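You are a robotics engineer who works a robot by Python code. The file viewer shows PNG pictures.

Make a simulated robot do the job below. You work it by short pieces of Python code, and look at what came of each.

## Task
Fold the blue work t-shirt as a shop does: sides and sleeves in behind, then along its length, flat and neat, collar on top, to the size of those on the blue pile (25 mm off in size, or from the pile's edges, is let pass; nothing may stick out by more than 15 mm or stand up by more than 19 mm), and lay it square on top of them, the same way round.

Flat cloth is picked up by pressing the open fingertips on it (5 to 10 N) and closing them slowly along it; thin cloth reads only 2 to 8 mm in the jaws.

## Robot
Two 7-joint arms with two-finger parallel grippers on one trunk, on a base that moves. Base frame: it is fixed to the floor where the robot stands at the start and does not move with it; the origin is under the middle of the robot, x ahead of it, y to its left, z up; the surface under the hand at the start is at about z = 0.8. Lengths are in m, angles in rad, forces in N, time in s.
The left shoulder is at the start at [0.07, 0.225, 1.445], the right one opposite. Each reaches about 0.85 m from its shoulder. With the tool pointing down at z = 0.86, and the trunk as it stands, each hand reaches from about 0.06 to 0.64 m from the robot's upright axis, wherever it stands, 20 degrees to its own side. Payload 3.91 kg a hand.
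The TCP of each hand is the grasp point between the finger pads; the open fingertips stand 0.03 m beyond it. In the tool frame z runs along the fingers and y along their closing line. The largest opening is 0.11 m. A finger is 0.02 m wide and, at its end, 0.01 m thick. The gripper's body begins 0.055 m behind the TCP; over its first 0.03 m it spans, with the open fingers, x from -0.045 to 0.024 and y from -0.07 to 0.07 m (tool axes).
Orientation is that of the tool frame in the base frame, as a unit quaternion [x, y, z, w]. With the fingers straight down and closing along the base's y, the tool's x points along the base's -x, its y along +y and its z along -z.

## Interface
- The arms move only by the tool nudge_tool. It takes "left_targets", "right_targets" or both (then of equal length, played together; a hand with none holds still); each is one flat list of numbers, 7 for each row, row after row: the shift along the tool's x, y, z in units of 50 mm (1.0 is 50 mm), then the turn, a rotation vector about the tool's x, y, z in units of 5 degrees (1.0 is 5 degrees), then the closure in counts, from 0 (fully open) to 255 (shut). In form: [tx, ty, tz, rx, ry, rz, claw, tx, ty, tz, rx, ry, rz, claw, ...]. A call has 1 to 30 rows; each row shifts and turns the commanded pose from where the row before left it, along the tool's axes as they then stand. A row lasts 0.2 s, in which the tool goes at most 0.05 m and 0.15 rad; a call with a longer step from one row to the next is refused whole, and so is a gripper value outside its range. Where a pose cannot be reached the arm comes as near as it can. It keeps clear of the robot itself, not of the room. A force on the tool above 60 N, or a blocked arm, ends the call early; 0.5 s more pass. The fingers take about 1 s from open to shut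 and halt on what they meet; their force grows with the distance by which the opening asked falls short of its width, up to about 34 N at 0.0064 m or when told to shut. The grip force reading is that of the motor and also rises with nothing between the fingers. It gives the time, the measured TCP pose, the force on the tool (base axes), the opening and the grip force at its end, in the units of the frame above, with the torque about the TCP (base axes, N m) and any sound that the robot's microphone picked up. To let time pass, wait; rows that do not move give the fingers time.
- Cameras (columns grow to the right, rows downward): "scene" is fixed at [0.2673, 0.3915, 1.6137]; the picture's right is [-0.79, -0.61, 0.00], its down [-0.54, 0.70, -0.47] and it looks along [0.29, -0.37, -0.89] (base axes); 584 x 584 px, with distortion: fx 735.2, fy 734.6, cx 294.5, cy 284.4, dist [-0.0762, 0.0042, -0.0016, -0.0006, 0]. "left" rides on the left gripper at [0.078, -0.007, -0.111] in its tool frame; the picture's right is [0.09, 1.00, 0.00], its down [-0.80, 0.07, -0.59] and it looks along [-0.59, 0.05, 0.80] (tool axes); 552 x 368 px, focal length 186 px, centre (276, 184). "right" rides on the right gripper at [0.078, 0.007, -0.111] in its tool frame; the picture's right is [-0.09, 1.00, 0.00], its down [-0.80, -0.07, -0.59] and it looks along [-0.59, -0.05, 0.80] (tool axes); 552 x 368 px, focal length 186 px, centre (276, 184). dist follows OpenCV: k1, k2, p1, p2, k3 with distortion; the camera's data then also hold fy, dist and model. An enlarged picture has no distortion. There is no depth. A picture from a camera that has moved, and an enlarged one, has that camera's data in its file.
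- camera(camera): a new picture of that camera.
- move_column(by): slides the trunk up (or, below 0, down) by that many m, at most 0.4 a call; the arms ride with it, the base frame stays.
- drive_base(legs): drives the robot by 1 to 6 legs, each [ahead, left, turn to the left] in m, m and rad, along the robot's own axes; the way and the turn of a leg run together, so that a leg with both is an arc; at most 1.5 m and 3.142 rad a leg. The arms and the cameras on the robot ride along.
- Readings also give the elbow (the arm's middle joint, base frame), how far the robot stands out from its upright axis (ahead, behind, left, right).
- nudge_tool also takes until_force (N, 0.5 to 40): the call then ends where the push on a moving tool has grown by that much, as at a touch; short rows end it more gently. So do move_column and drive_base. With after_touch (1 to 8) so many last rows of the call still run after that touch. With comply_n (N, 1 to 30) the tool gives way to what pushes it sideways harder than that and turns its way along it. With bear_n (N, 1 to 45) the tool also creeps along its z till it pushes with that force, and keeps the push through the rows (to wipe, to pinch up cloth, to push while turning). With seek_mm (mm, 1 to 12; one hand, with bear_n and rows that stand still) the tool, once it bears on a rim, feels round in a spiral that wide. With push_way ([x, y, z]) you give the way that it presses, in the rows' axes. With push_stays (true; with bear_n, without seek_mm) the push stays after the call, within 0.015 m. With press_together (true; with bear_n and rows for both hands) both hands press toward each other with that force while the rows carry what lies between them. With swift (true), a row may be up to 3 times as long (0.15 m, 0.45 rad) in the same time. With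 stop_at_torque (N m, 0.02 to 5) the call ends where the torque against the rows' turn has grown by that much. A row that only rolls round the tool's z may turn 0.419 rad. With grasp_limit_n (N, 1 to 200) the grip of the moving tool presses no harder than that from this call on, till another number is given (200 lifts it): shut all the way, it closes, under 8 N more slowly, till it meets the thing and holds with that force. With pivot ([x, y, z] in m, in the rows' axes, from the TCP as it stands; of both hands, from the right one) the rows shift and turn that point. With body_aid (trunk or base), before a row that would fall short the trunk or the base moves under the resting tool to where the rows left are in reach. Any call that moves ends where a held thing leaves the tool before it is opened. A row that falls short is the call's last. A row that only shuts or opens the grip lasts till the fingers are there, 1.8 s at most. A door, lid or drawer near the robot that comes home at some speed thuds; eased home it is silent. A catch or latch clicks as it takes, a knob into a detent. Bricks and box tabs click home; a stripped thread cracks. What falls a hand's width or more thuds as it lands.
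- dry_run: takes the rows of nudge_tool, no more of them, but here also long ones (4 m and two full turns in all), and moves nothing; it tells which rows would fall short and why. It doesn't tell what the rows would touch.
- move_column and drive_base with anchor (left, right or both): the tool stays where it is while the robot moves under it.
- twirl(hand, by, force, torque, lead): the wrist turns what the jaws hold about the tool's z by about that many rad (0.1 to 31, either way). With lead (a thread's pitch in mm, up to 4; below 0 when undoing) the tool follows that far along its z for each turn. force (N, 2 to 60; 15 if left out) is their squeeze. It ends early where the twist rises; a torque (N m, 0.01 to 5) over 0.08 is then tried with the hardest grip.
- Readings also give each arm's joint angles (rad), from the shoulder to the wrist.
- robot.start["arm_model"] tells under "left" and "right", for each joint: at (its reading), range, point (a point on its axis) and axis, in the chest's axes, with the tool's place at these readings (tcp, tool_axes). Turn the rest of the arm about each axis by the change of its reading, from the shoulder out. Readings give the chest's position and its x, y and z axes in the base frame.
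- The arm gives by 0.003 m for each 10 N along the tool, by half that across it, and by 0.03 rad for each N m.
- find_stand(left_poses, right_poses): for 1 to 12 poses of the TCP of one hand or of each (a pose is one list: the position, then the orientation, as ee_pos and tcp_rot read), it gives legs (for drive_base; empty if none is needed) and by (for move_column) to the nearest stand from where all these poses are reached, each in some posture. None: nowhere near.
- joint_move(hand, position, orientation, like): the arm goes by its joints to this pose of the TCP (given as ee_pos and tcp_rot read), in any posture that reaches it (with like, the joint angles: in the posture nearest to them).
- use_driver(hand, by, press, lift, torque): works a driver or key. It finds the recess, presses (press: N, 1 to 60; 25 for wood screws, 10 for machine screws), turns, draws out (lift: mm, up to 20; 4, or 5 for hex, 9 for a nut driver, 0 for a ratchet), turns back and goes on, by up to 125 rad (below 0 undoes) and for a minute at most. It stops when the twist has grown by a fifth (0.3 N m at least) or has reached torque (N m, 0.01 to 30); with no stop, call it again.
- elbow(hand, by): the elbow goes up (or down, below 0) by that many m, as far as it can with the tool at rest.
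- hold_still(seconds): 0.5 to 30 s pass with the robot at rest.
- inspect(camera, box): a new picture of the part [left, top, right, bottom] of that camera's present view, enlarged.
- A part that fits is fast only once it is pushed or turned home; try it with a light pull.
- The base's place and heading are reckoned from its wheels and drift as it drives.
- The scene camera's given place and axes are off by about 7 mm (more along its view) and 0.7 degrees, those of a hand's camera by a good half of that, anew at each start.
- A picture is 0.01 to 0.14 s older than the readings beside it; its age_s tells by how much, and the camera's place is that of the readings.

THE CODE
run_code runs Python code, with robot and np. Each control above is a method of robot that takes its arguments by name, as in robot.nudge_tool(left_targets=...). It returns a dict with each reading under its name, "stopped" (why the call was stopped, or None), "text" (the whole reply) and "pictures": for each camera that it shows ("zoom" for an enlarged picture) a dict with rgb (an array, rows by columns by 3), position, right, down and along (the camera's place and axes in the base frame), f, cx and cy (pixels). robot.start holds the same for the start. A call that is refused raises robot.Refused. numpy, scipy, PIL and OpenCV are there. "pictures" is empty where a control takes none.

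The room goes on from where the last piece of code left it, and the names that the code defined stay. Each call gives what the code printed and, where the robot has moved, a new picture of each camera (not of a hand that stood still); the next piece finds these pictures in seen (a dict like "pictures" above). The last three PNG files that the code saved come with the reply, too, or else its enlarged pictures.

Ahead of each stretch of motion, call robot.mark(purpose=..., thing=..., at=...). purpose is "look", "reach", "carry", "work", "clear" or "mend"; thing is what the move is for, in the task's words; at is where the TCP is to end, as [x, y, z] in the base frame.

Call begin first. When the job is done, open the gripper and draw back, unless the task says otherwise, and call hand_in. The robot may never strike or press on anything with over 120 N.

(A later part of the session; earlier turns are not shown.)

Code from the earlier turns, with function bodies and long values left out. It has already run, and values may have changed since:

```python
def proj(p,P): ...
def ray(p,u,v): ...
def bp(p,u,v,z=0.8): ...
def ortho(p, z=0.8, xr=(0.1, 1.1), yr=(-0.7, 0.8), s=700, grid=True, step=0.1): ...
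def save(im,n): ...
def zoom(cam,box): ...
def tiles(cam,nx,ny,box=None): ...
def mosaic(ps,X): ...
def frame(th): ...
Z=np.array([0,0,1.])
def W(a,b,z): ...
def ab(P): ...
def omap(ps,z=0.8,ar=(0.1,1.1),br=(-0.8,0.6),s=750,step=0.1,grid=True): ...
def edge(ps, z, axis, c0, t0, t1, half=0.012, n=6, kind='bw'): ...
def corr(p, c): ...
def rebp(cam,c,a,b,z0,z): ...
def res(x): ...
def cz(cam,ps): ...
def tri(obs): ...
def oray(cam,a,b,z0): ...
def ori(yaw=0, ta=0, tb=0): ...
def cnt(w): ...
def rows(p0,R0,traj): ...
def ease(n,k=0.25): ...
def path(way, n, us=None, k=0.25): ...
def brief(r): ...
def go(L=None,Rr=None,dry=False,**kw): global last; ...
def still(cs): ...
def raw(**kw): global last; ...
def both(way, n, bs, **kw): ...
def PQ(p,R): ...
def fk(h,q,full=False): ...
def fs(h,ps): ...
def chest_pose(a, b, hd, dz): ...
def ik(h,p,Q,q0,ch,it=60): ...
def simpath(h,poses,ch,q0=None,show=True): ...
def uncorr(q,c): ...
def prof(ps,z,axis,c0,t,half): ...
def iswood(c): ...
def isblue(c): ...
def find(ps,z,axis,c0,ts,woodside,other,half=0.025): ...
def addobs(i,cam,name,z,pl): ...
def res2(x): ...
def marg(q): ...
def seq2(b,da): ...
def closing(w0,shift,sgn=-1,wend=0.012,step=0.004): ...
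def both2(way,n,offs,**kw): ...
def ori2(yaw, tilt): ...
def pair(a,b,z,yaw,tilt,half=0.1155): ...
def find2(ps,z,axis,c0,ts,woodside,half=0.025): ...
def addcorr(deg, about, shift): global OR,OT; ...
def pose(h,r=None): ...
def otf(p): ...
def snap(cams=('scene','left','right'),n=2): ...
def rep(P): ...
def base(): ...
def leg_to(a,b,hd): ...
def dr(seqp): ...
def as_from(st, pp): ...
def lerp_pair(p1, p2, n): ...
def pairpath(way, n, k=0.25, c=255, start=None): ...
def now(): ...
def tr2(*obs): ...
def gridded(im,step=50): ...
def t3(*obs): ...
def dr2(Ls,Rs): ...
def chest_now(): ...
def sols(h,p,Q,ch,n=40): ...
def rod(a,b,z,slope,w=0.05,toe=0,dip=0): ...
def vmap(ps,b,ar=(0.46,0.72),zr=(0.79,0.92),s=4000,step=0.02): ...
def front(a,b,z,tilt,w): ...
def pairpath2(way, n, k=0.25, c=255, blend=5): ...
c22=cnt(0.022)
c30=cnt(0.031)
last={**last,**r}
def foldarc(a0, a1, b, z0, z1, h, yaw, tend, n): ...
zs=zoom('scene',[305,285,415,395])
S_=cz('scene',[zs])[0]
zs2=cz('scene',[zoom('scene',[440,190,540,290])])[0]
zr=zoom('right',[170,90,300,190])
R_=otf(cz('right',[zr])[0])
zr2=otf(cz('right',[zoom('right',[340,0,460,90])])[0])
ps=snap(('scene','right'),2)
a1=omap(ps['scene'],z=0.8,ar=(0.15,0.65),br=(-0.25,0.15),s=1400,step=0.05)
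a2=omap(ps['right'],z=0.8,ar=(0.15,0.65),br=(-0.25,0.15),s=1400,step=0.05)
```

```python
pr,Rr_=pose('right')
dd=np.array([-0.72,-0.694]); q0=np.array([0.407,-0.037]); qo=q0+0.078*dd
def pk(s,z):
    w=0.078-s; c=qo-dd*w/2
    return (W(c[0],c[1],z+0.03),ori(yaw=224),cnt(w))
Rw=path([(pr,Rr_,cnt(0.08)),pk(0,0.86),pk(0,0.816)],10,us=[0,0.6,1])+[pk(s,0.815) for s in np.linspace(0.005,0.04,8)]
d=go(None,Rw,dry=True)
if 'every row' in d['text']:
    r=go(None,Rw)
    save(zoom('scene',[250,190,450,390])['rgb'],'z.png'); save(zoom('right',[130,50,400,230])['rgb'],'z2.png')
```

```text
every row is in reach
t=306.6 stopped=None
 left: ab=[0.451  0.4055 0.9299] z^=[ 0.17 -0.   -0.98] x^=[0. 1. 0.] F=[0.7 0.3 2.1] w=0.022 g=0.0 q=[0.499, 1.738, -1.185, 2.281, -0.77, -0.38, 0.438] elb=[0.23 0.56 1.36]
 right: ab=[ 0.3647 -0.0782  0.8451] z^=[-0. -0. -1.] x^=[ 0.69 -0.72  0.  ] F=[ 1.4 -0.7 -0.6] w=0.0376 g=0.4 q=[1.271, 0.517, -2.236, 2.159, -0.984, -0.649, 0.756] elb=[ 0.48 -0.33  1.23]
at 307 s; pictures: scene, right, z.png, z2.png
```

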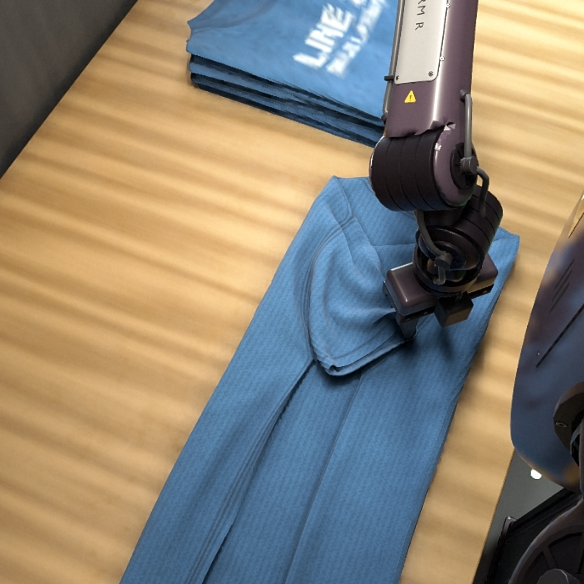

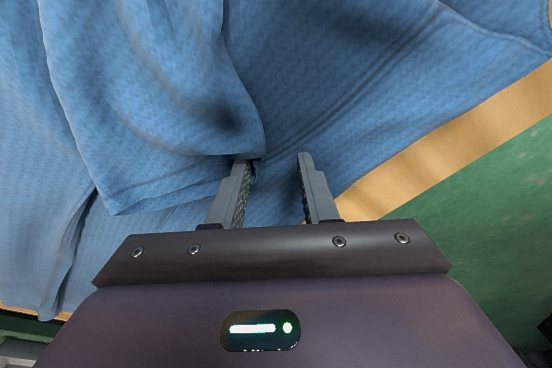

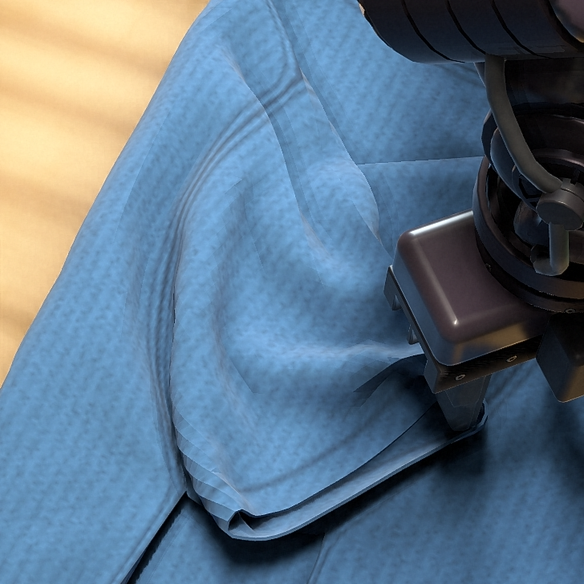

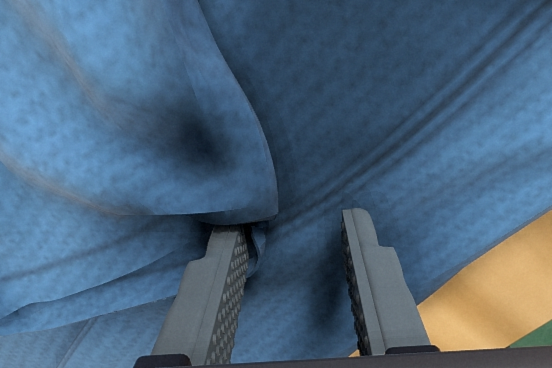

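```python
pr,Rr_=pose('right')
ax=np.array([-0.69,0.72]); qi=q0+0.04*dd
def pk2(qi,w,z,c=None):
    cc=qi+dd*w/2
    return (W(cc[0],cc[1],z+0.03),ori(yaw=224),cnt(w) if c is None else c)
Rw=[pk2(qi+ax*0.006*min(1,(i+1)/3),w,0.816) for i,w in enumerate((0.033,0.028,0.023,0.018,0.012))]+[pk2(qi+ax*0.006,0.004,0.816,255)]*4
r=go(None,Rw,grasp_limit_n=200)
if last['right_grip_force']<25: r=raw(right_targets=still([255]*3),grasp_limit_n=30)
pr,Rr_=pose('right')
Rw=path([(pr,Rr_,255),(pr+W(0.004,0.008,0.03),ori(yaw=224),255),(pr+W(0.008,0.012,0.065),ori(yaw=224),255)],7)
r=go(None,Rw)
save(zoom('scene',[250,190,450,390])['rgb'],'z.png'); save(zoom('right',[130,50,400,230])['rgb'],'z2.png')
```

```text
t=308.5 stopped=None
 left: ab=[0.4509 0.4055 0.9299] z^=[ 0.17 -0.   -0.98] x^=[0. 1. 0.] F=[2.  0.3 2.2] w=0.022 g=0.1 q=[0.501, 1.737, -1.185, 2.281, -0.77, -0.38, 0.438] elb=[0.23 0.56 1.36]
 right: ab=[ 0.3728 -0.0618  0.8459] z^=[-0.  0. -1.] x^=[ 0.7  -0.72 -0.  ] F=[ 1.4 -0.5 -0.4] w=0.0034 g=5.6 q=[1.265, 0.468, -2.197, 2.126, -1.014, -0.62, 0.778] elb=[ 0.48 -0.32  1.23]
t=309.2 stopped=None
 left: ab=[0.451  0.4056 0.9299] z^=[ 0.17 -0.   -0.98] x^=[0. 1. 0.] F=[1.8 0.8 1.6] w=0.022 g=0.1 q=[0.501, 1.737, -1.185, 2.281, -0.77, -0.38, 0.438] elb=[0.23 0.56 1.36]
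 right: ab=[ 0.373  -0.062   0.8461] z^=[-0.  0. -1.] x^=[ 0.7  -0.72 -0.  ] F=[ 1.5 -0.6 -0.7] w=0.0027 g=34.2 q=[1.265, 0.468, -2.197, 2.126, -1.016, -0.618, 0.778] elb=[ 0.48 -0.32  1.23]
t=311.1 stopped=None
 left: ab=[0.451  0.4056 0.9298] z^=[ 0.17 -0.   -0.98] x^=[0. 1. 0.] F=[1.5 0.7 1.2] w=0.022 g=0.0 q=[0.501, 1.738, -1.185, 2.283, -0.771, -0.38, 0.438] elb=[0.23 0.56 1.36]
 right: ab=[ 0.381  -0.0496  0.9113] z^=[ 0.   -0.01 -1.  ] x^=[ 0.7  -0.72  0.  ] F=[ 1.3 -0.7 -1.2] w=0.0027 g=33.9 q=[1.395, 0.433, -2.077, 2.272, -1.216, -0.494, 1.007] elb=[ 0.5  -0.31  1.27]
at 311 s; pictures: scene, right, z.png, z2.png
```

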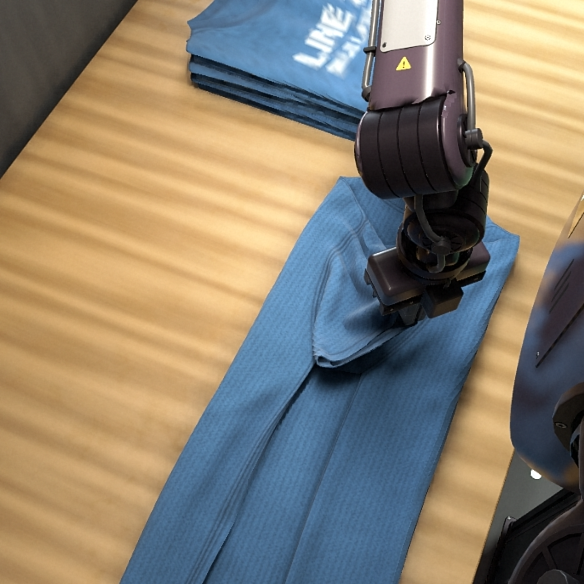

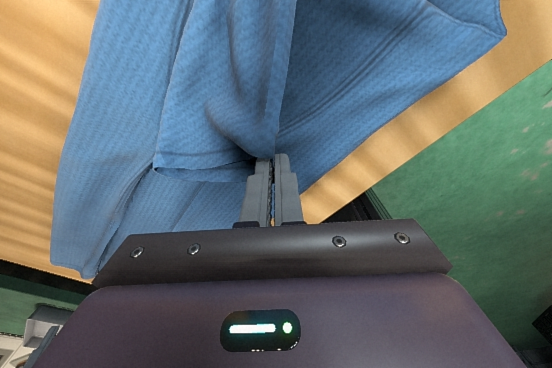

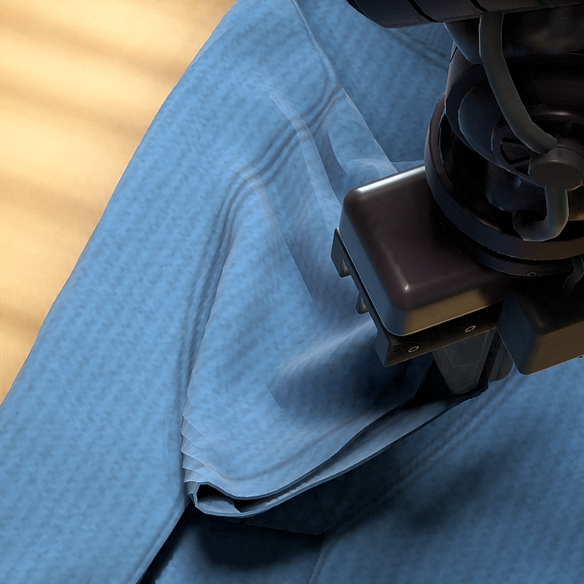

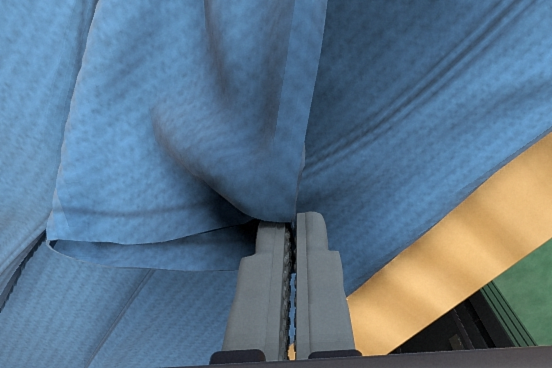

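```python
ps=snap(('scene',),2)
save(omap(ps['scene'],z=0.81,ar=(0.25,0.62),br=(-0.3,0.3),s=1700,step=0.02),'m_scene.png')
save(zoom('right',[200,110,320,190])['rgb'],'z2.png'); save(zoom('scene',[345,270,445,370])['rgb'],'z.png')
```

```text
at 311 s; pictures: m_scene.png, z2.png, z.png
```

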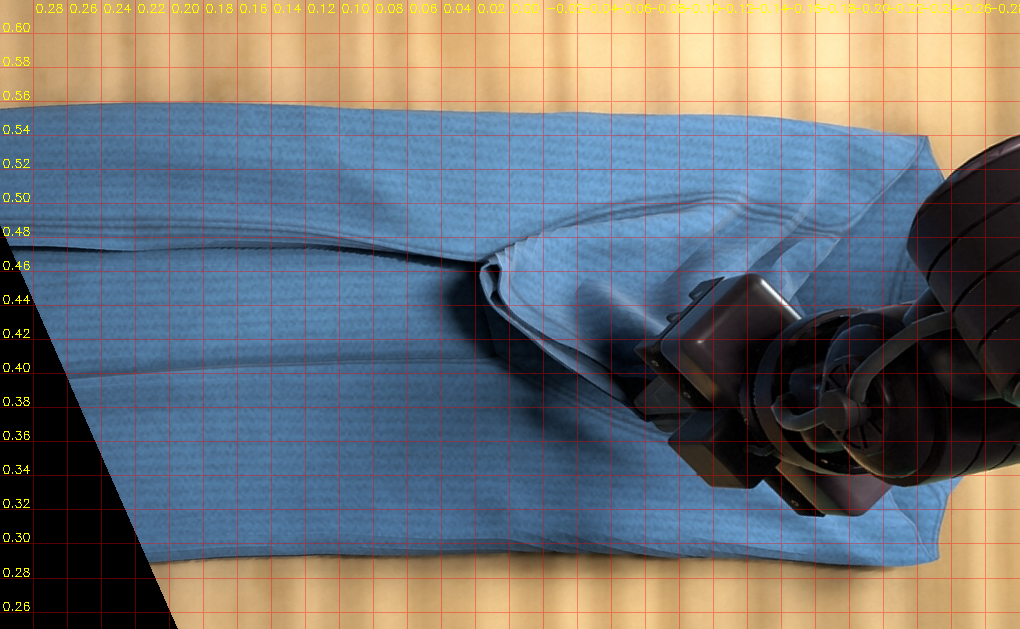

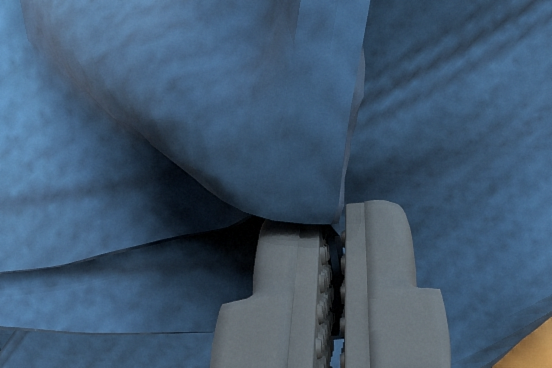

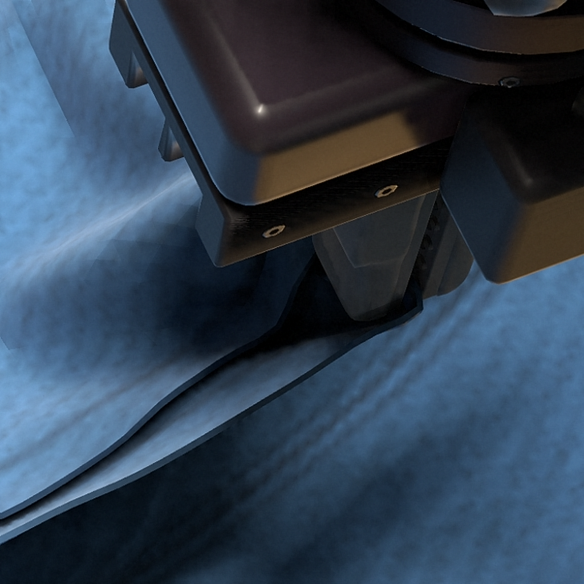

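```python
pr,Rr_=pose('right'); Q=ori(yaw=224)
Rw=path([(pr,Rr_,255),(W(0.42,-0.068,0.94),Q,255),(W(0.485,-0.08,0.962),Q,255)],9)
r=go(None,Rw)
ps=snap(('scene',),2)
save(omap(ps['scene'],z=0.81,ar=(0.25,0.62),br=(-0.3,0.3),s=1700,step=0.02),'m_scene.png')
```

```text
t=313.2 stopped=None
 left: ab=[0.4511 0.4056 0.9298] z^=[ 0.17 -0.   -0.98] x^=[0. 1. 0.] F=[1.9 0.1 2.1] w=0.022 g=0.1 q=[0.499, 1.74, -1.185, 2.283, -0.768, -0.38, 0.436] elb=[0.23 0.56 1.36]
 right: ab=[ 0.4852 -0.0803  0.9618] z^=[ 0.    0.01 -1.  ] x^=[ 0.7  -0.72 -0.  ] F=[ 0.8 -0.6 -0.4] w=0.0027 g=33.4 q=[1.593, 0.641, -1.977, 2.178, -1.227, -0.208, 0.712] elb=[ 0.47 -0.36  1.32]
at 313 s; pictures: scene, right, m_scene.png
```

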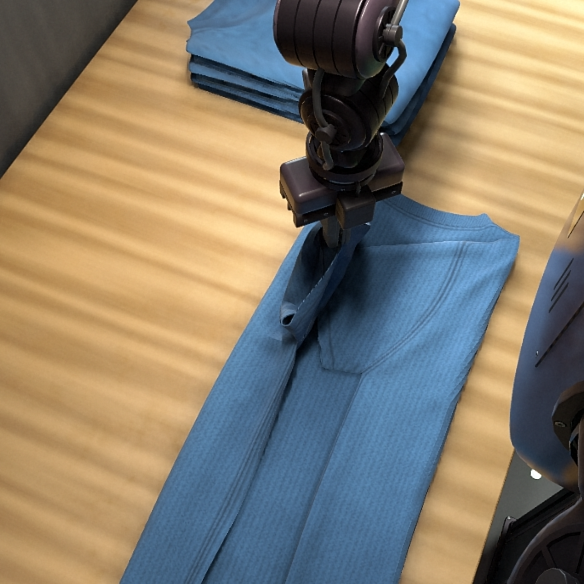

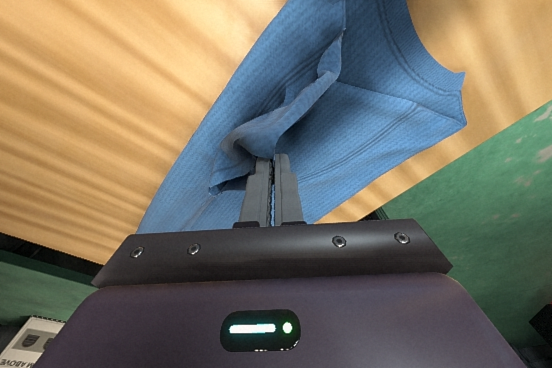

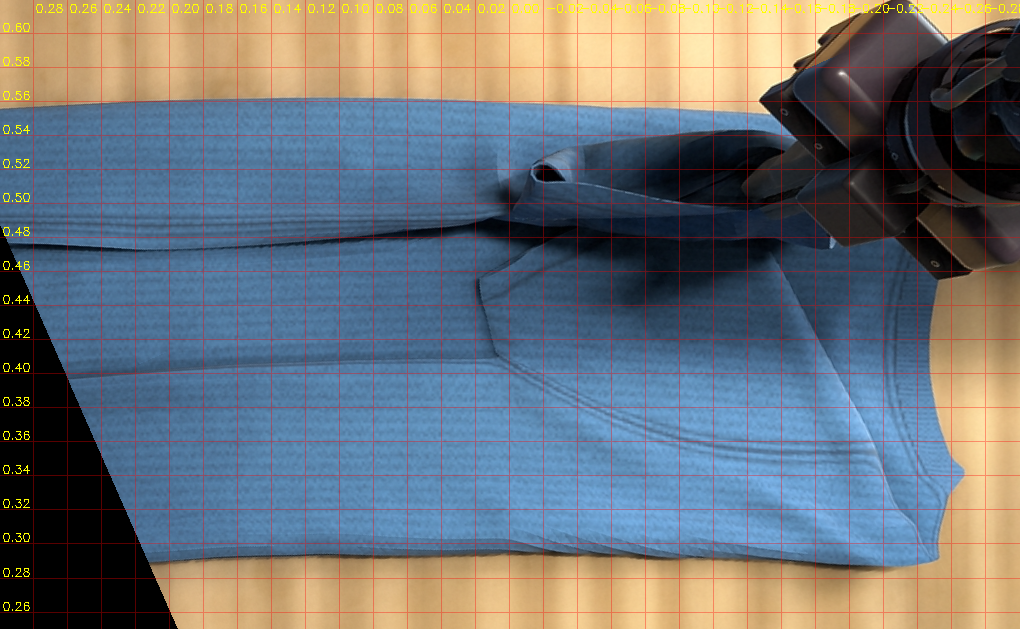

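```python
pr,Rr_=pose('right')
Rw=path([(pr,Rr_,255),(W(0.535,-0.075,0.992),Q,255),(W(0.595,-0.07,0.995),Q,255)],9)
r=go(None,Rw)
ps=snap(('scene','right'),2)
save(omap(ps['scene'],z=0.81,ar=(0.25,0.66),br=(-0.3,0.3),s=1700,step=0.02),'m_scene.png')
save(omap(ps['right'],z=0.81,ar=(0.25,0.66),br=(-0.3,0.3),s=1700,step=0.02),'m_right.png')
```

```text
t=315.4 stopped=None
 left: ab=[0.4511 0.4056 0.9299] z^=[ 0.17 -0.   -0.98] x^=[0. 1. 0.] F=[ 1.3 -1.   2.6] w=0.022 g=0.1 q=[0.501, 1.742, -1.185, 2.285, -0.768, -0.38, 0.438] elb=[0.23 0.56 1.36]
 right: ab=[ 0.5945 -0.0699  0.9951] z^=[-0. -0. -1.] x^=[ 0.69 -0.72  0.  ] F=[ 1.1 -0.3 -1.4] w=0.0027 g=34.2 q=[1.724, 0.517, -1.972, 1.84, -1.223, 0.04, 0.52] elb=[ 0.49 -0.33  1.36]
at 316 s; pictures: scene, right, m_scene.png, m_right.png
```

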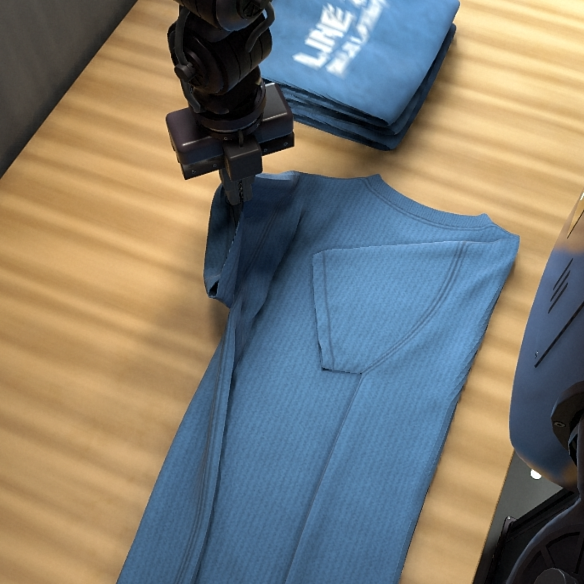

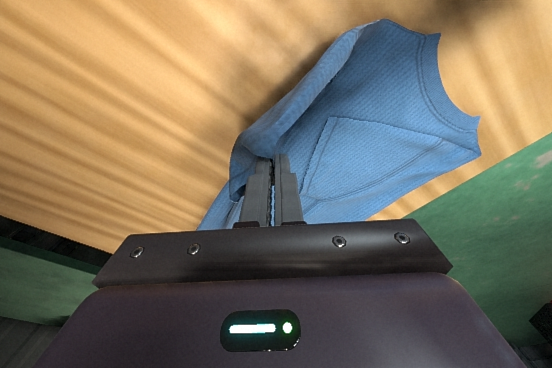

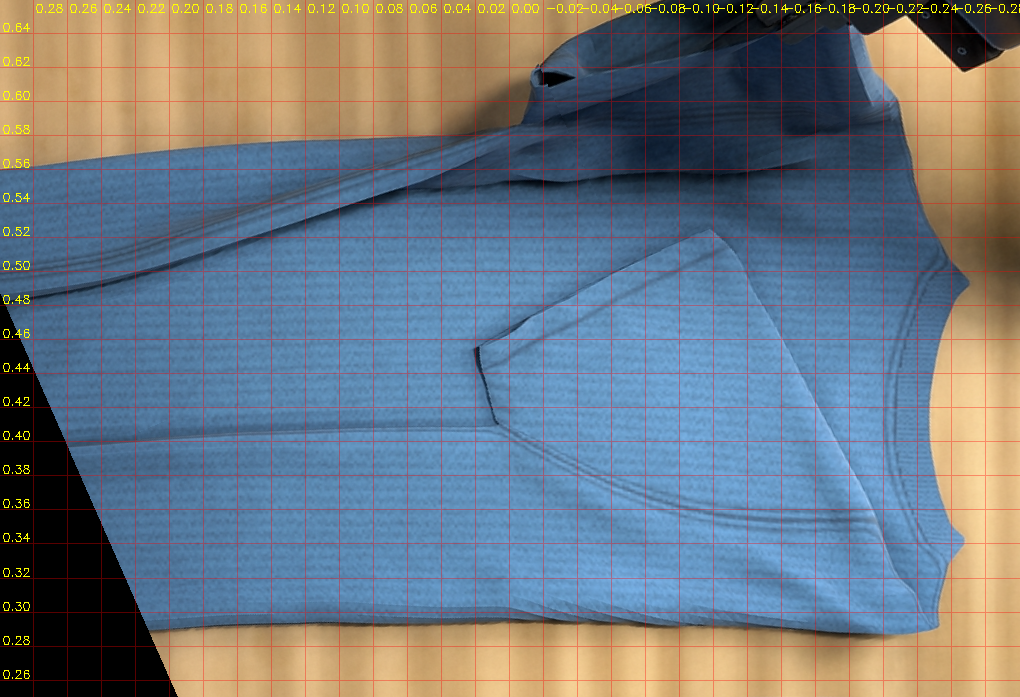

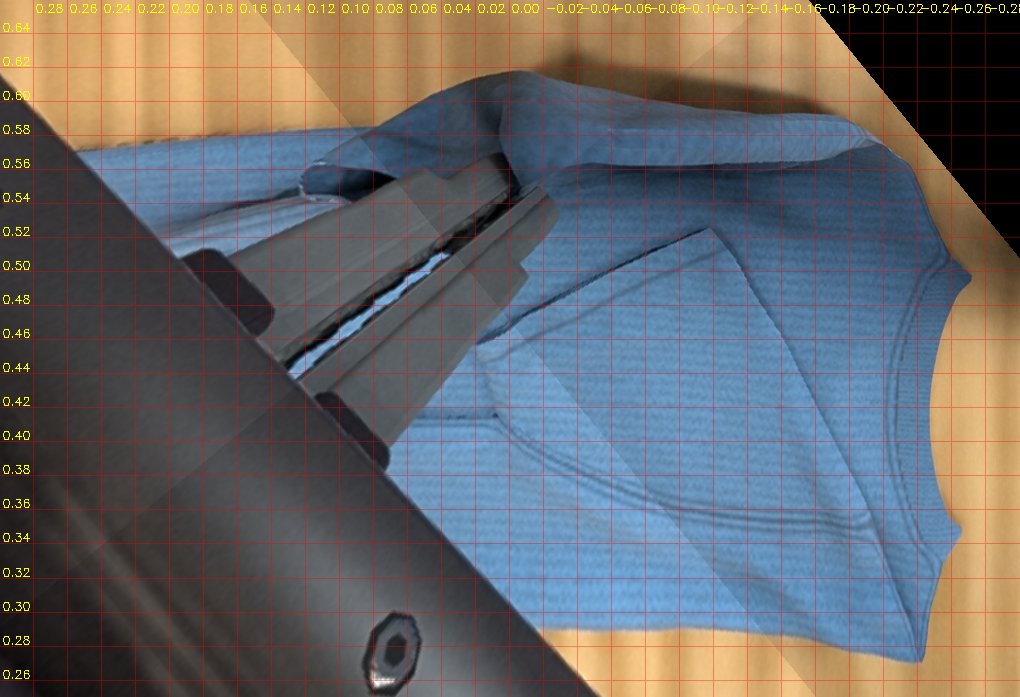

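```python
pr,Rr_=pose('right')
pts=[(0.54,-0.07,0.958),(0.475,-0.068,0.928),(0.428,-0.067,0.878),(0.399,-0.066,0.824)]
Rw=path([(pr,Rr_,255)]+[(W(a,b,z+0.03),Q,255) for a,b,z in pts],18)
robot.mark(purpose="work",thing="blue work t-shirt: lay the second sleeve on its back",at=rep(Rw[-1][0]))
r=go(None,Rw)
ps=snap(('scene',),2)
save(omap(ps['scene'],z=0.81,ar=(0.25,0.62),br=(-0.3,0.3),s=1700,step=0.02),'m_scene.png')
```

```text
t=319.5 stopped=None
 left: ab=[0.451  0.4057 0.9298] z^=[ 0.17 -0.   -0.98] x^=[0. 1. 0.] F=[ 1.7 -0.3  2.4] w=0.022 g=0.1 q=[0.501, 1.738, -1.185, 2.281, -0.77, -0.38, 0.438] elb=[0.23 0.56 1.36]
 right: ab=[ 0.3993 -0.066   0.8531] z^=[ 0.   -0.01 -1.  ] x^=[ 0.69 -0.72  0.  ] F=[ 1.7 -0.6 -0.4] w=0.0027 g=34.4 q=[1.346, 0.469, -2.211, 2.11, -1.0, -0.543, 0.764] elb=[ 0.49 -0.32  1.25]
at 320 s; pictures: scene, right, m_scene.png
```

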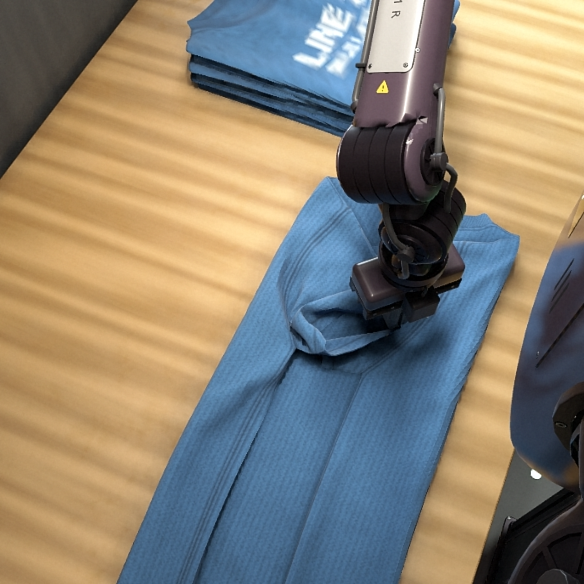

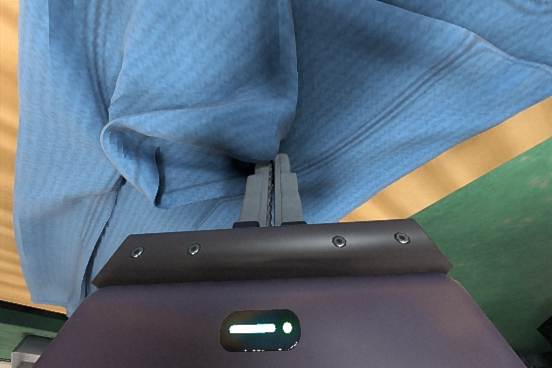

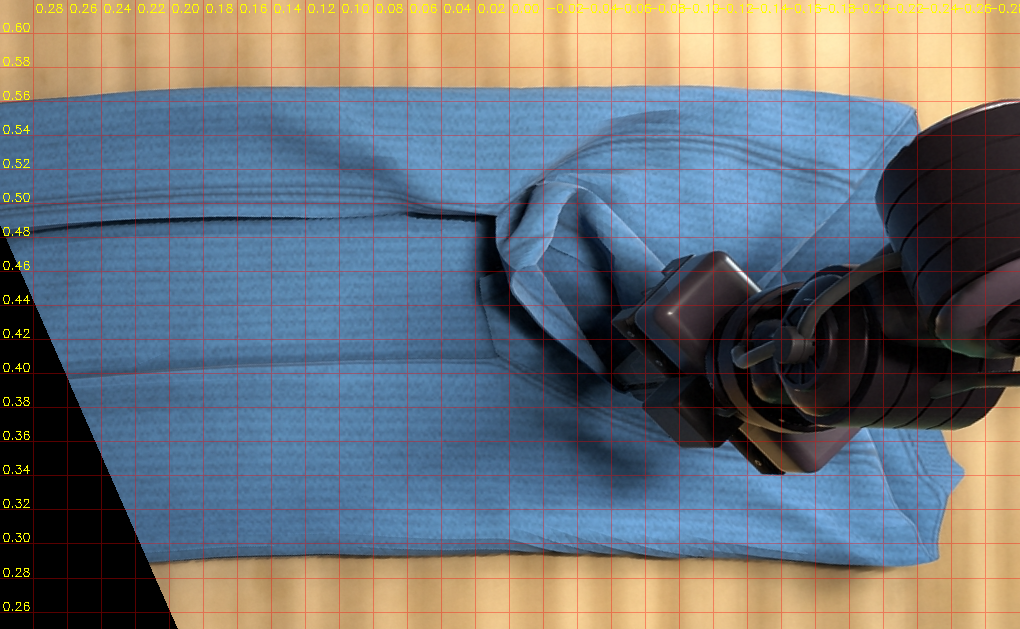

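```python
pr,Rr_=pose('right')
sh=W(dd[0],dd[1],0)
Rw=[(pr+sh*0.004,Rr_,cnt(0.012)),(pr+sh*0.009,Rr_,c22),(pr+sh*0.009,Rr_,c22)]+path([(pr+sh*0.009,Rr_,c22),(pr+sh*0.014+W(0,0,0.04),ori(yaw=222),c22),(W(0.44,-0.10,0.99),ori(yaw=190),c30)],11)
d=go(None,Rw,dry=True)
if 'every row' in d['text']:
    robot.mark(purpose="clear",thing="blue work t-shirt: second sleeve",at=rep(Rw[-1][0]))
    r=go(None,Rw,grasp_limit_n=200)
    ps=snap(('scene','left','right'),2)
    save(omap(ps['scene'],z=0.81,ar=(0.25,0.62),br=(-0.3,0.3),s=1700,step=0.02),'m_scene.png')
    save(omap(ps['left'],z=0.808,ar=(0.2,0.62),br=(0.25,0.53),s=2000,step=0.02),'m_left.png')
```

```text
every row is in reach
t=323.1 stopped=None
 left: ab=[0.451  0.4055 0.9299] z^=[ 0.17 -0.   -0.98] x^=[0. 1. 0.] F=[ 1.8 -0.2  2.4] w=0.022 g=0.1 q=[0.501, 1.74, -1.185, 2.283, -0.771, -0.379, 0.438] elb=[0.23 0.56 1.36]
 right: ab=[ 0.4398 -0.1     0.9904] z^=[ 0.    0.01 -1.  ] x^=[ 0.17 -0.98 -0.01] F=[ 1.   0.6 -0.5] w=0.0308 g=0.0 q=[1.672, 0.735, -1.984, 2.393, -1.271, -0.202, 1.421] elb=[ 0.46 -0.38  1.34]
at 323 s; pictures: scene, right, m_scene.png, m_left.png
```

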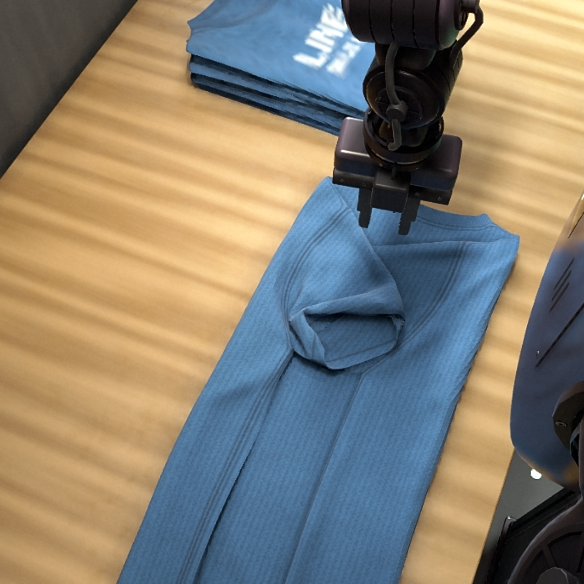

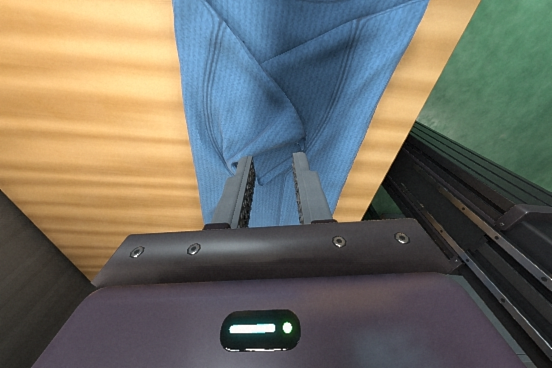

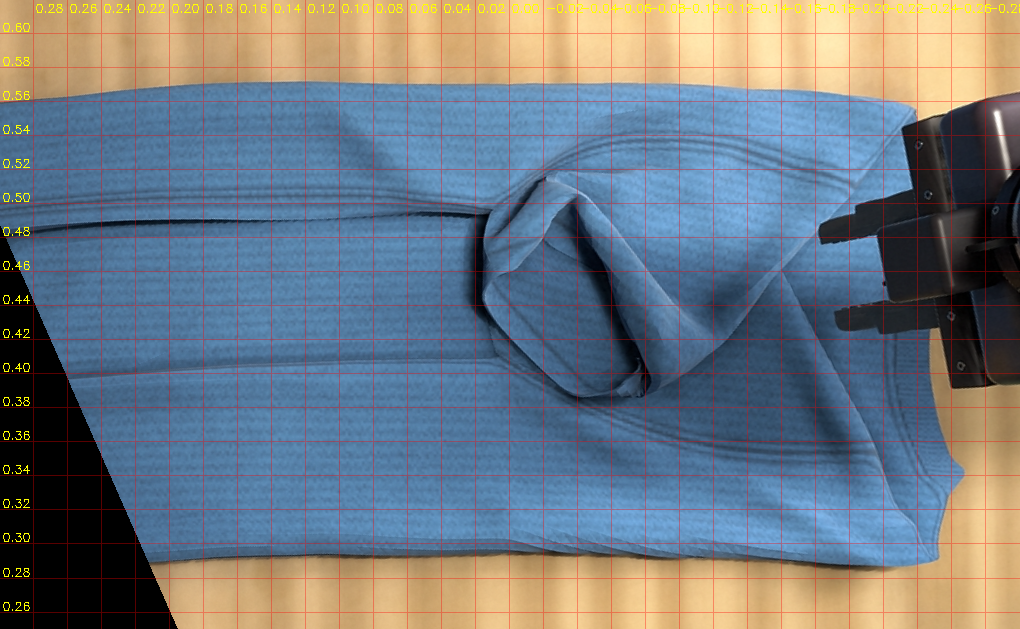

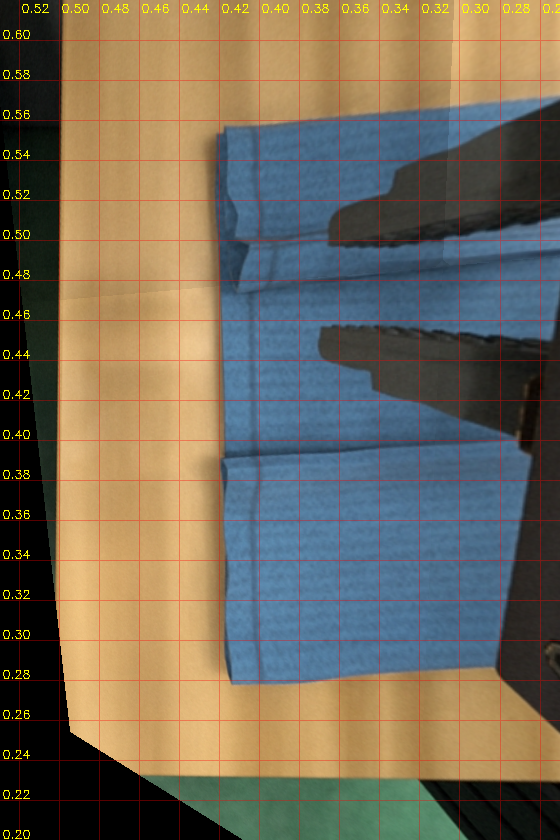

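```python
pr,Rr_=pose('right'); c48=cnt(0.048)
st=[(0.482,-0.078,0.875,212),(0.478,-0.064,0.831,218),(0.455,-0.035,0.826,218),(0.428,-0.002,0.826,220),(0.416,0.012,0.845,220),(0.42,0.0,0.90,215),(0.44,-0.08,0.99,195)]
way=[(pr,Rr_,c30)]+[(W(a,b,z+0.03),ori(yaw=y),c48) for a,b,z,y in st]
Rw=path(way,30,us=[0,0.2,0.32,0.46,0.62,0.7,0.8,1],k=0.1)
d=go(None,Rw,dry=True)
if 'every row' in d['text']:
    robot.mark(purpose="mend",thing="blue work t-shirt: brush the sleeve's mouth shut",at=rep(way[4][0]))
    r=go(None,Rw)
    ps=snap(('scene',),2)
    save(omap(ps['scene'],z=0.81,ar=(0.25,0.62),br=(-0.3,0.3),s=1700,step=0.02),'m_scene.png')
    save(zoom('scene',[250,190,450,390])['rgb'],'z.png')
```

```text
every row is in reach
t=329.5 stopped=None
 left: ab=[0.4509 0.4056 0.9298] z^=[ 0.17 -0.   -0.98] x^=[0. 1. 0.] F=[1.2 1.5 2.3] w=0.022 g=0.0 q=[0.499, 1.738, -1.185, 2.281, -0.768, -0.379, 0.436] elb=[0.23 0.56 1.36]
 right: ab=[ 0.4403 -0.08    1.0198] z^=[-0.  0. -1.] x^=[ 0.26 -0.96 -0.  ] F=[ 0.8 -0.7 -1.3] w=0.0479 g=0.0 q=[1.78, 0.644, -1.955, 2.414, -1.272, -0.077, 1.442] elb=[ 0.47 -0.36  1.37]
at 330 s; pictures: scene, right, m_scene.png, z.png
```

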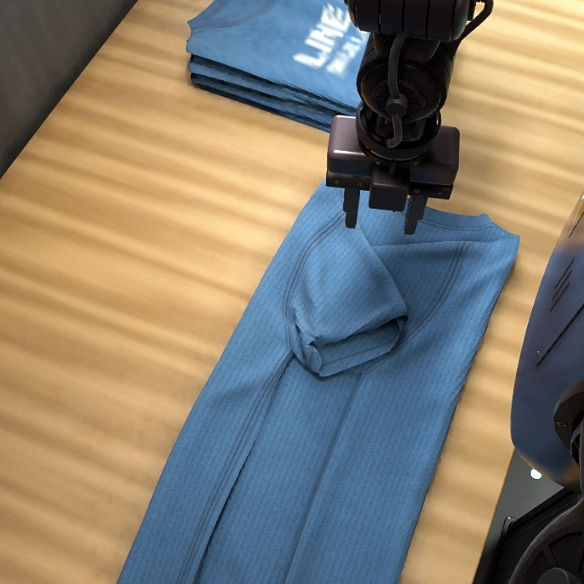

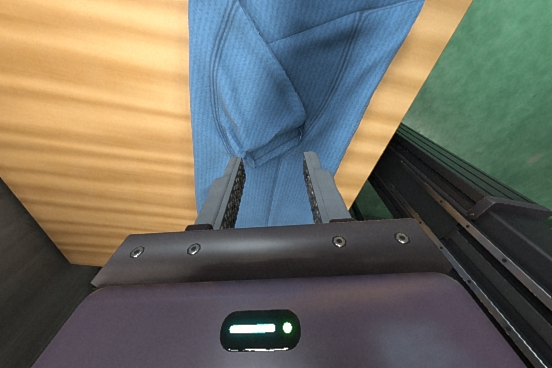

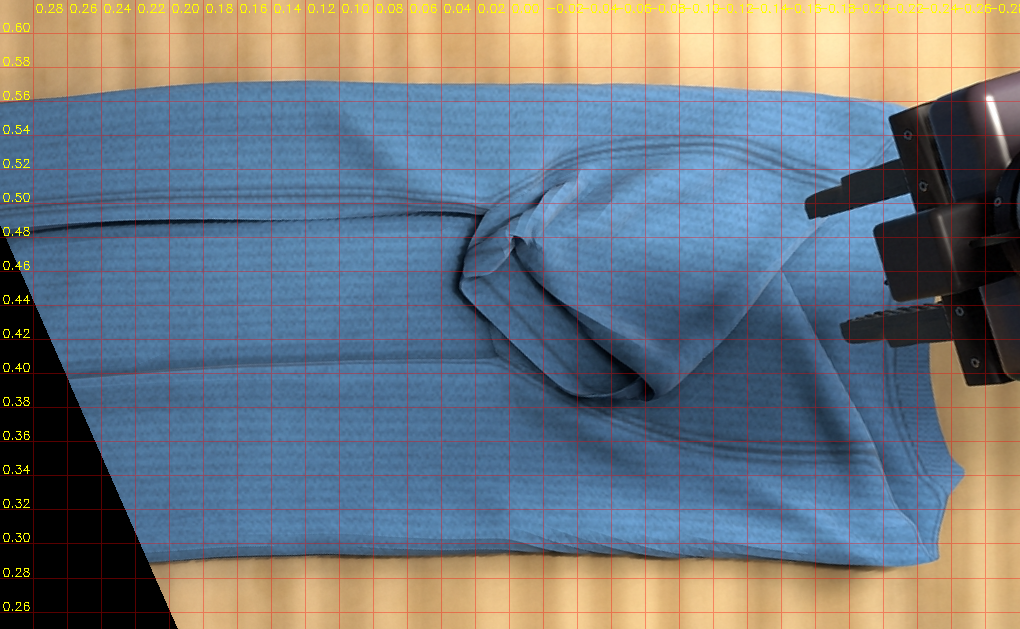

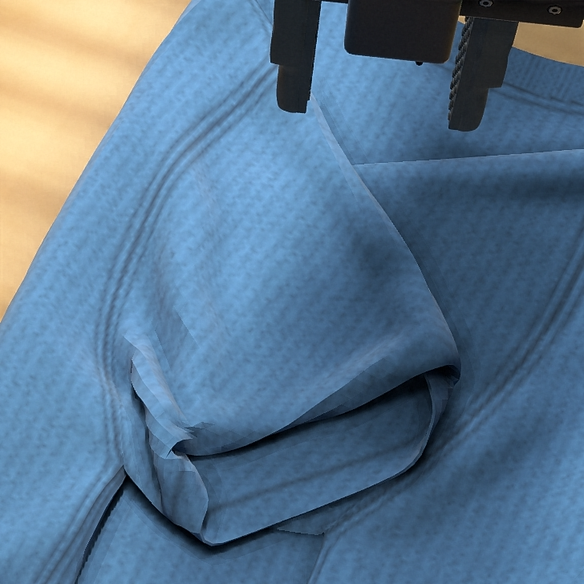

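```python
zs=cz('scene',[zoom('scene',[280,280,420,420])])[0]; zr=otf(cz('right',[zoom('right',[210,90,330,180])])[0])
save(gridded(zs['rgb']),'a.png'); save(gridded(zr['rgb']),'b.png')
```

```text
at 330 s; pictures: a.png, b.png
```

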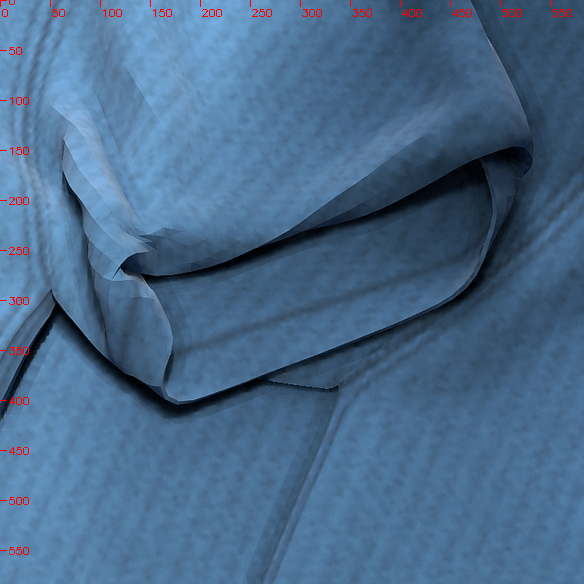

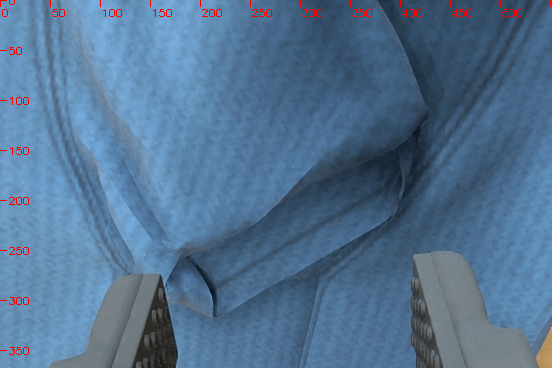

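```python
for nm,a_,b_ in (('roll corner',(135,250),(180,250)),('tip roll',(525,150),(425,115)),('lower corner',(175,402),(215,315)),('lip',(465,290),(392,215)),('armpit1',(335,388),(320,285))):
    print(nm,t3((zs,*a_),(zr,*b_)))
def P2(b,z,tb=0,aL=0.303,aR=0.542,yL=90,yR=90):
    return ((W(aL,b,z),ori(yaw=yL,tb=tb)),(W(aR,b,z),ori(yaw=yR,tb=tb)))
for st,seq in (((0.06,-0.30,45),[(-0.215,0.834,0),(-0.14,0.93,5),(-0.07,0.99,0)]),((0.06,0.03,45),[(0.25,0.99,0),(0.32,0.92,-5),(0.385,0.86,-12),(0.44,0.86,0)])):
    for dz in(-0.12,):
        ch=chest_pose(*st,dz)
        for i,h in enumerate(('left','right')):
            p,Q=P2(*seq[0])[i]
            so=sols(h,p,Q,ch,n=25)
            print(st,h,[(np.round(q,1).tolist(),np.round(el,2).tolist()) for q,el in so][:4])
print(robot.find_stand(left_poses=[list(W(0.303,-0.215,0.834))+list(ori(yaw=90).as_quat())],right_poses=[list(W(0.542,-0.215,0.834))+list(ori(yaw=90).as_quat())])['text'])
```

```text
roll corner ([0.477, -0.003, 0.825], [0.0001, 0.0001])
tip roll ([0.387, -0.077, 0.823], [0.0007, 0.0007])
lower corner ([0.454, 0.032, 0.816], [0.0041, 0.0041])
lip ([0.388, -0.032, 0.817], [0.0007, 0.0007])
armpit1 ([0.411, 0.009, 0.814], [0.0007, 0.0007])
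(0.06, -0.3, 45) left [([0.1, -0.1, -1.4, 1.4, 1.4, -1.7, -0.8], [0.02, -0.1, 1.03]), ([0.0, 0.0, -1.2, 1.6, 0.4, -1.6, 0.0], [-0.03, -0.09, 1.03]), ([0.9, -0.1, -1.8, 1.5, -1.4, -0.6, 2.4], [0.15, 0.03, 1.14]), ([-0.0, 0.0, -1.1, 1.6, 0.0, -1.6, 0.3], [-0.04, -0.09, 1.02])]
(0.06, -0.3, 45) right [([0.0, 0.1, -0.2, 1.6, 1.4, -1.7, -0.5], [0.32, -0.42, 1.03]), ([0.3, 0.8, -0.6, 1.6, -1.4, -0.7, 2.7], [0.47, -0.5, 1.12]), ([-0.2, -0.0, 0.2, 1.8, -0.2, -1.6, 0.7], [0.25, -0.42, 1.03]), ([0.1, -0.1, 0.5, 1.6, -1.4, -1.7, 1.7], [0.28, -0.36, 1.03])]
(0.06, 0.03, 45) left [([1.5, 0.2, -1.7, 1.9, -1.4, -0.2, 2.5], [0.13, 0.48, 1.29]), ([2.3, -0.3, -2.5, 2.0, -0.3, 0.3, 3.0], [0.18, 0.31, 1.51])]
(0.06, 0.03, 45) right [([1.6, 0.7, -1.8, 1.6, -1.3, 0.0, -3.0], [0.57, -0.03, 1.32])]
legs: [[0.0, -0.075, 0.0]]
by: 0.0
at 330 s; pictures: scene
```

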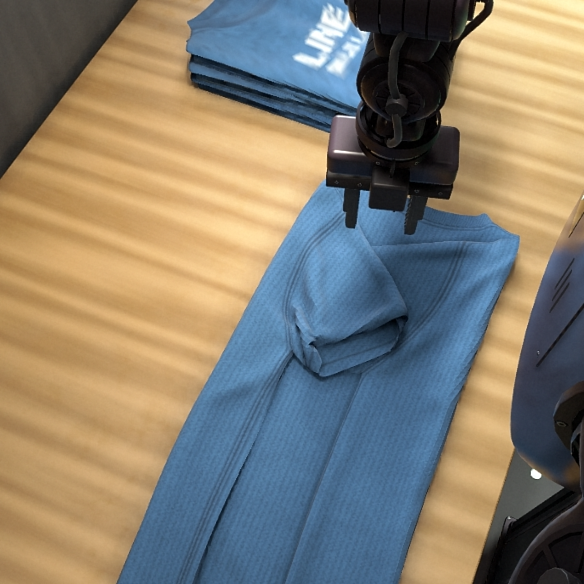

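```python
DZ=chest_now()[0][2]-1.4445; print('dz now',DZ)
def emu(items,dz):
    # items: list of (stand, pair); dz: trunk height to emulate
    out=[]
    for st,pp in items:
        q=as_from(st,pp); out.append(tuple((p+Z*(DZ-dz),Q) for p,Q in q))
    return out
def show(seq,every=1):
    ch=chest_now()
    for i,h in enumerate(('left','right')):
        o=simpath(h,[s[i] for s in seq],ch,show=False)
        for k,(q,e,el) in enumerate(o):
            if k%every==0 or k==len(o)-1: print('  ',h,k,np.round(q,2),'%.3f'%e)
for hd,a0,dz in ((45,0.06,-0.0),(45,0.06,-0.06),(45,0.06,-0.12),(55,0.06,-0.06)):
  for yL in (90,-90):
    S1=(a0,-0.31,hd); S2=(a0,0.03,hd)
    it=[(S1,P2(-0.2,0.95,10,yL=yL,yR=270)),(S1,P2(-0.215,0.834,0,yL=yL,yR=270)),(S1,P2(-0.15,0.92,12,yL=yL,yR=270)),(S1,P2(-0.085,0.985,15,yL=yL,yR=270)),
        (S2,P2(0.32,0.92,0,yL=yL,yR=270)),(S2,P2(0.385,0.86,-8,yL=yL,yR=270)),(S2,P2(0.435,0.865,0,yL=yL,yR=270))]
    seq=emu(it,dz)
    print(hd,a0,dz,yL,dr(seq))
```

```text
dz now -0.1196999999999997
45 0.06 -0.0 90 right hand would fall short: row 6, 7 (row 6: joint 3 at its end (1 is at the shoulder); short by 0.042 m and 0.07 rad; the last pose is in reach with the trunk moved by -0.2 m; with body_aid the robot looks for a place from which the rows are in reach)
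45 0.06 -0.0 -90 right hand would fall short: row 6, 7 (row 6: joint 3 at its end (1 is at the shoulder); short by 0.042 m and 0.07 rad; the last pose is in reach with the trunk moved by -0.2 m; with body_aid the robot looks for a place from which the rows are in reach)
45 0.06 -0.06 90 right hand would fall short: row 6, 7 (row 6: joint 3 at its end (1 is at the shoulder); short by 0.019 m and 0.035 rad; the last pose is in reach with the trunk moved by -0.15 m; with body_aid the robot looks for a place from which the rows are in reach)
45 0.06 -0.06 -90 right hand would fall short: row 6, 7 (row 6: joint 3 at its end (1 is at the shoulder); short by 0.019 m and 0.035 rad; the last pose is in reach with the trunk moved by -0.15 m; with body_aid the robot looks for a place from which the rows are in reach)
45 0.06 -0.12 90 right hand would fall short: row 7 (row 7: joint 3 at its end (1 is at the shoulder); short by 0.033 m and 0.087 rad; another posture of the arm reaches the last pose; with body_aid the robot looks for a place from which the rows are in reach)
45 0.06 -0.12 -90 right hand would fall short: row 7 (row 7: joint 3 at its end (1 is at the shoulder); short by 0.026 m and 0.07 rad; another posture of the arm reaches the last pose; with body_aid the robot looks for a place from which the rows are in reach)
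55 0.06 -0.06 90 left hand would fall short: row 1, 2 (row 1: the arm would meet the robot's body; short by 0.033 m and 0.035 rad; another posture of the arm reaches the last pose; with body_aid the robot looks for a place from which the rows are in reach)
55 0.06 -0.06 -90 left hand would fall short: row 1, 2 (row 1: the arm would meet the robot's body; short by 0.028 m and 0.14 rad; another posture of the arm reaches the last pose; with body_aid the robot looks for a place from which the rows are in reach)
at 330 s; pictures: scene
```

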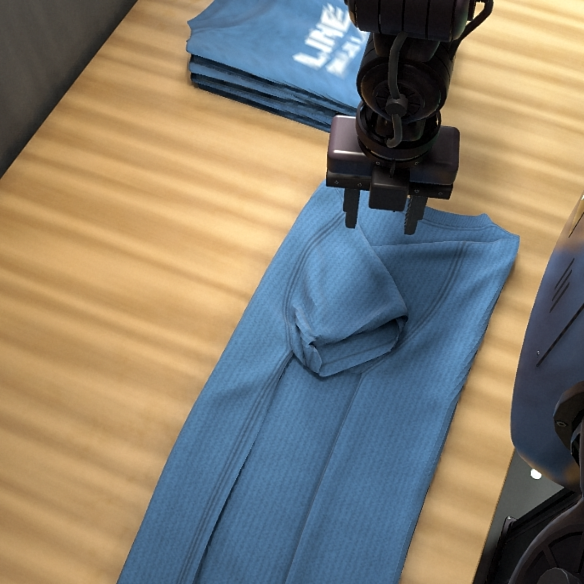

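```python
for hd,a0,b2 in ((47,0.08,0.05),(47,0.07,0.055),(45,0.08,0.06)):
    S1=(a0,-0.31,hd); S2=(a0,b2,hd); bA=-0.095; yL=90
    it=[(S1,P2(-0.2,0.95,5,yL=yL,yR=270)),(S1,P2(-0.215,0.834,0,yL=yL,yR=270)),(S1,P2(-0.16,0.91,10,yL=yL,yR=270)),(S1,P2(bA,0.975,10,yL=yL,yR=270)),
        (S2,P2(0.33,0.915,0,0.295,0.534,yL=yL,yR=270)),(S2,P2(0.385,0.86,-6,0.295,0.534,yL=yL,yR=270)),(S2,P2(0.43,0.862,0,0.295,0.534,yL=yL,yR=270)),(S2,P2(0.44,0.92,5,0.295,0.534,yL=yL,yR=270))]
    seq=emu(it,DZ)
    print(hd,a0,b2,dr(seq))
show(seq)
```

```text
47 0.08 0.05 every row is in reach
47 0.07 0.055 every row is in reach
45 0.08 0.06 every row is in reach
   left 0 [ 1.41 -0.19 -1.86  1.85 -1.45 -0.25  2.84] 0.000
   left 1 [ 1.02 -0.09 -1.9   1.57 -1.3  -0.55  2.47] 0.000
   left 2 [ 1.35 -0.14 -1.95  1.78 -1.45 -0.36  2.76] 0.000
   left 3 [ 1.56  0.05 -1.88  1.97 -1.45 -0.2   2.71] 0.000
   left 4 [ 1.27  0.39 -1.76  1.87 -1.36 -0.35  2.25] 0.000
   left 5 [ 1.15  0.52 -1.72  1.66 -1.2  -0.29  1.87] 0.000
   left 6 [ 1.19  0.54 -1.75  1.63 -1.21 -0.34  1.84] 0.000
   left 7 [ 1.33  0.56 -1.74  1.76 -1.35 -0.34  1.98] 0.000
   right 0 [ 1.72  1.02 -2.16  2.01 -1.03 -0.13  0.14] 0.000
   right 1 [ 1.46  0.83 -2.24  1.74 -0.83 -0.19  0.08] 0.000
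   right 2 [ 1.6   0.92 -2.16  1.89 -0.85 -0.17  0.11] 0.000
   right 3 [ 1.71  0.77 -2.06  1.82 -1.   -0.04  0.24] 0.000
   right 4 [ 1.57  0.39 -2.08  1.41 -1.07  0.08  0.25] 0.000
   right 5 [ 1.41  0.02 -2.18  0.82 -1.1   0.28  0.12] 0.000
   right 6 [ 1.38 -0.06 -2.18  0.67 -1.03  0.32  0.1 ] 0.000
   right 7 [ 1.51  0.09 -2.07  0.95 -1.03  0.22  0.17] 0.000
at 330 s; pictures: scene
```

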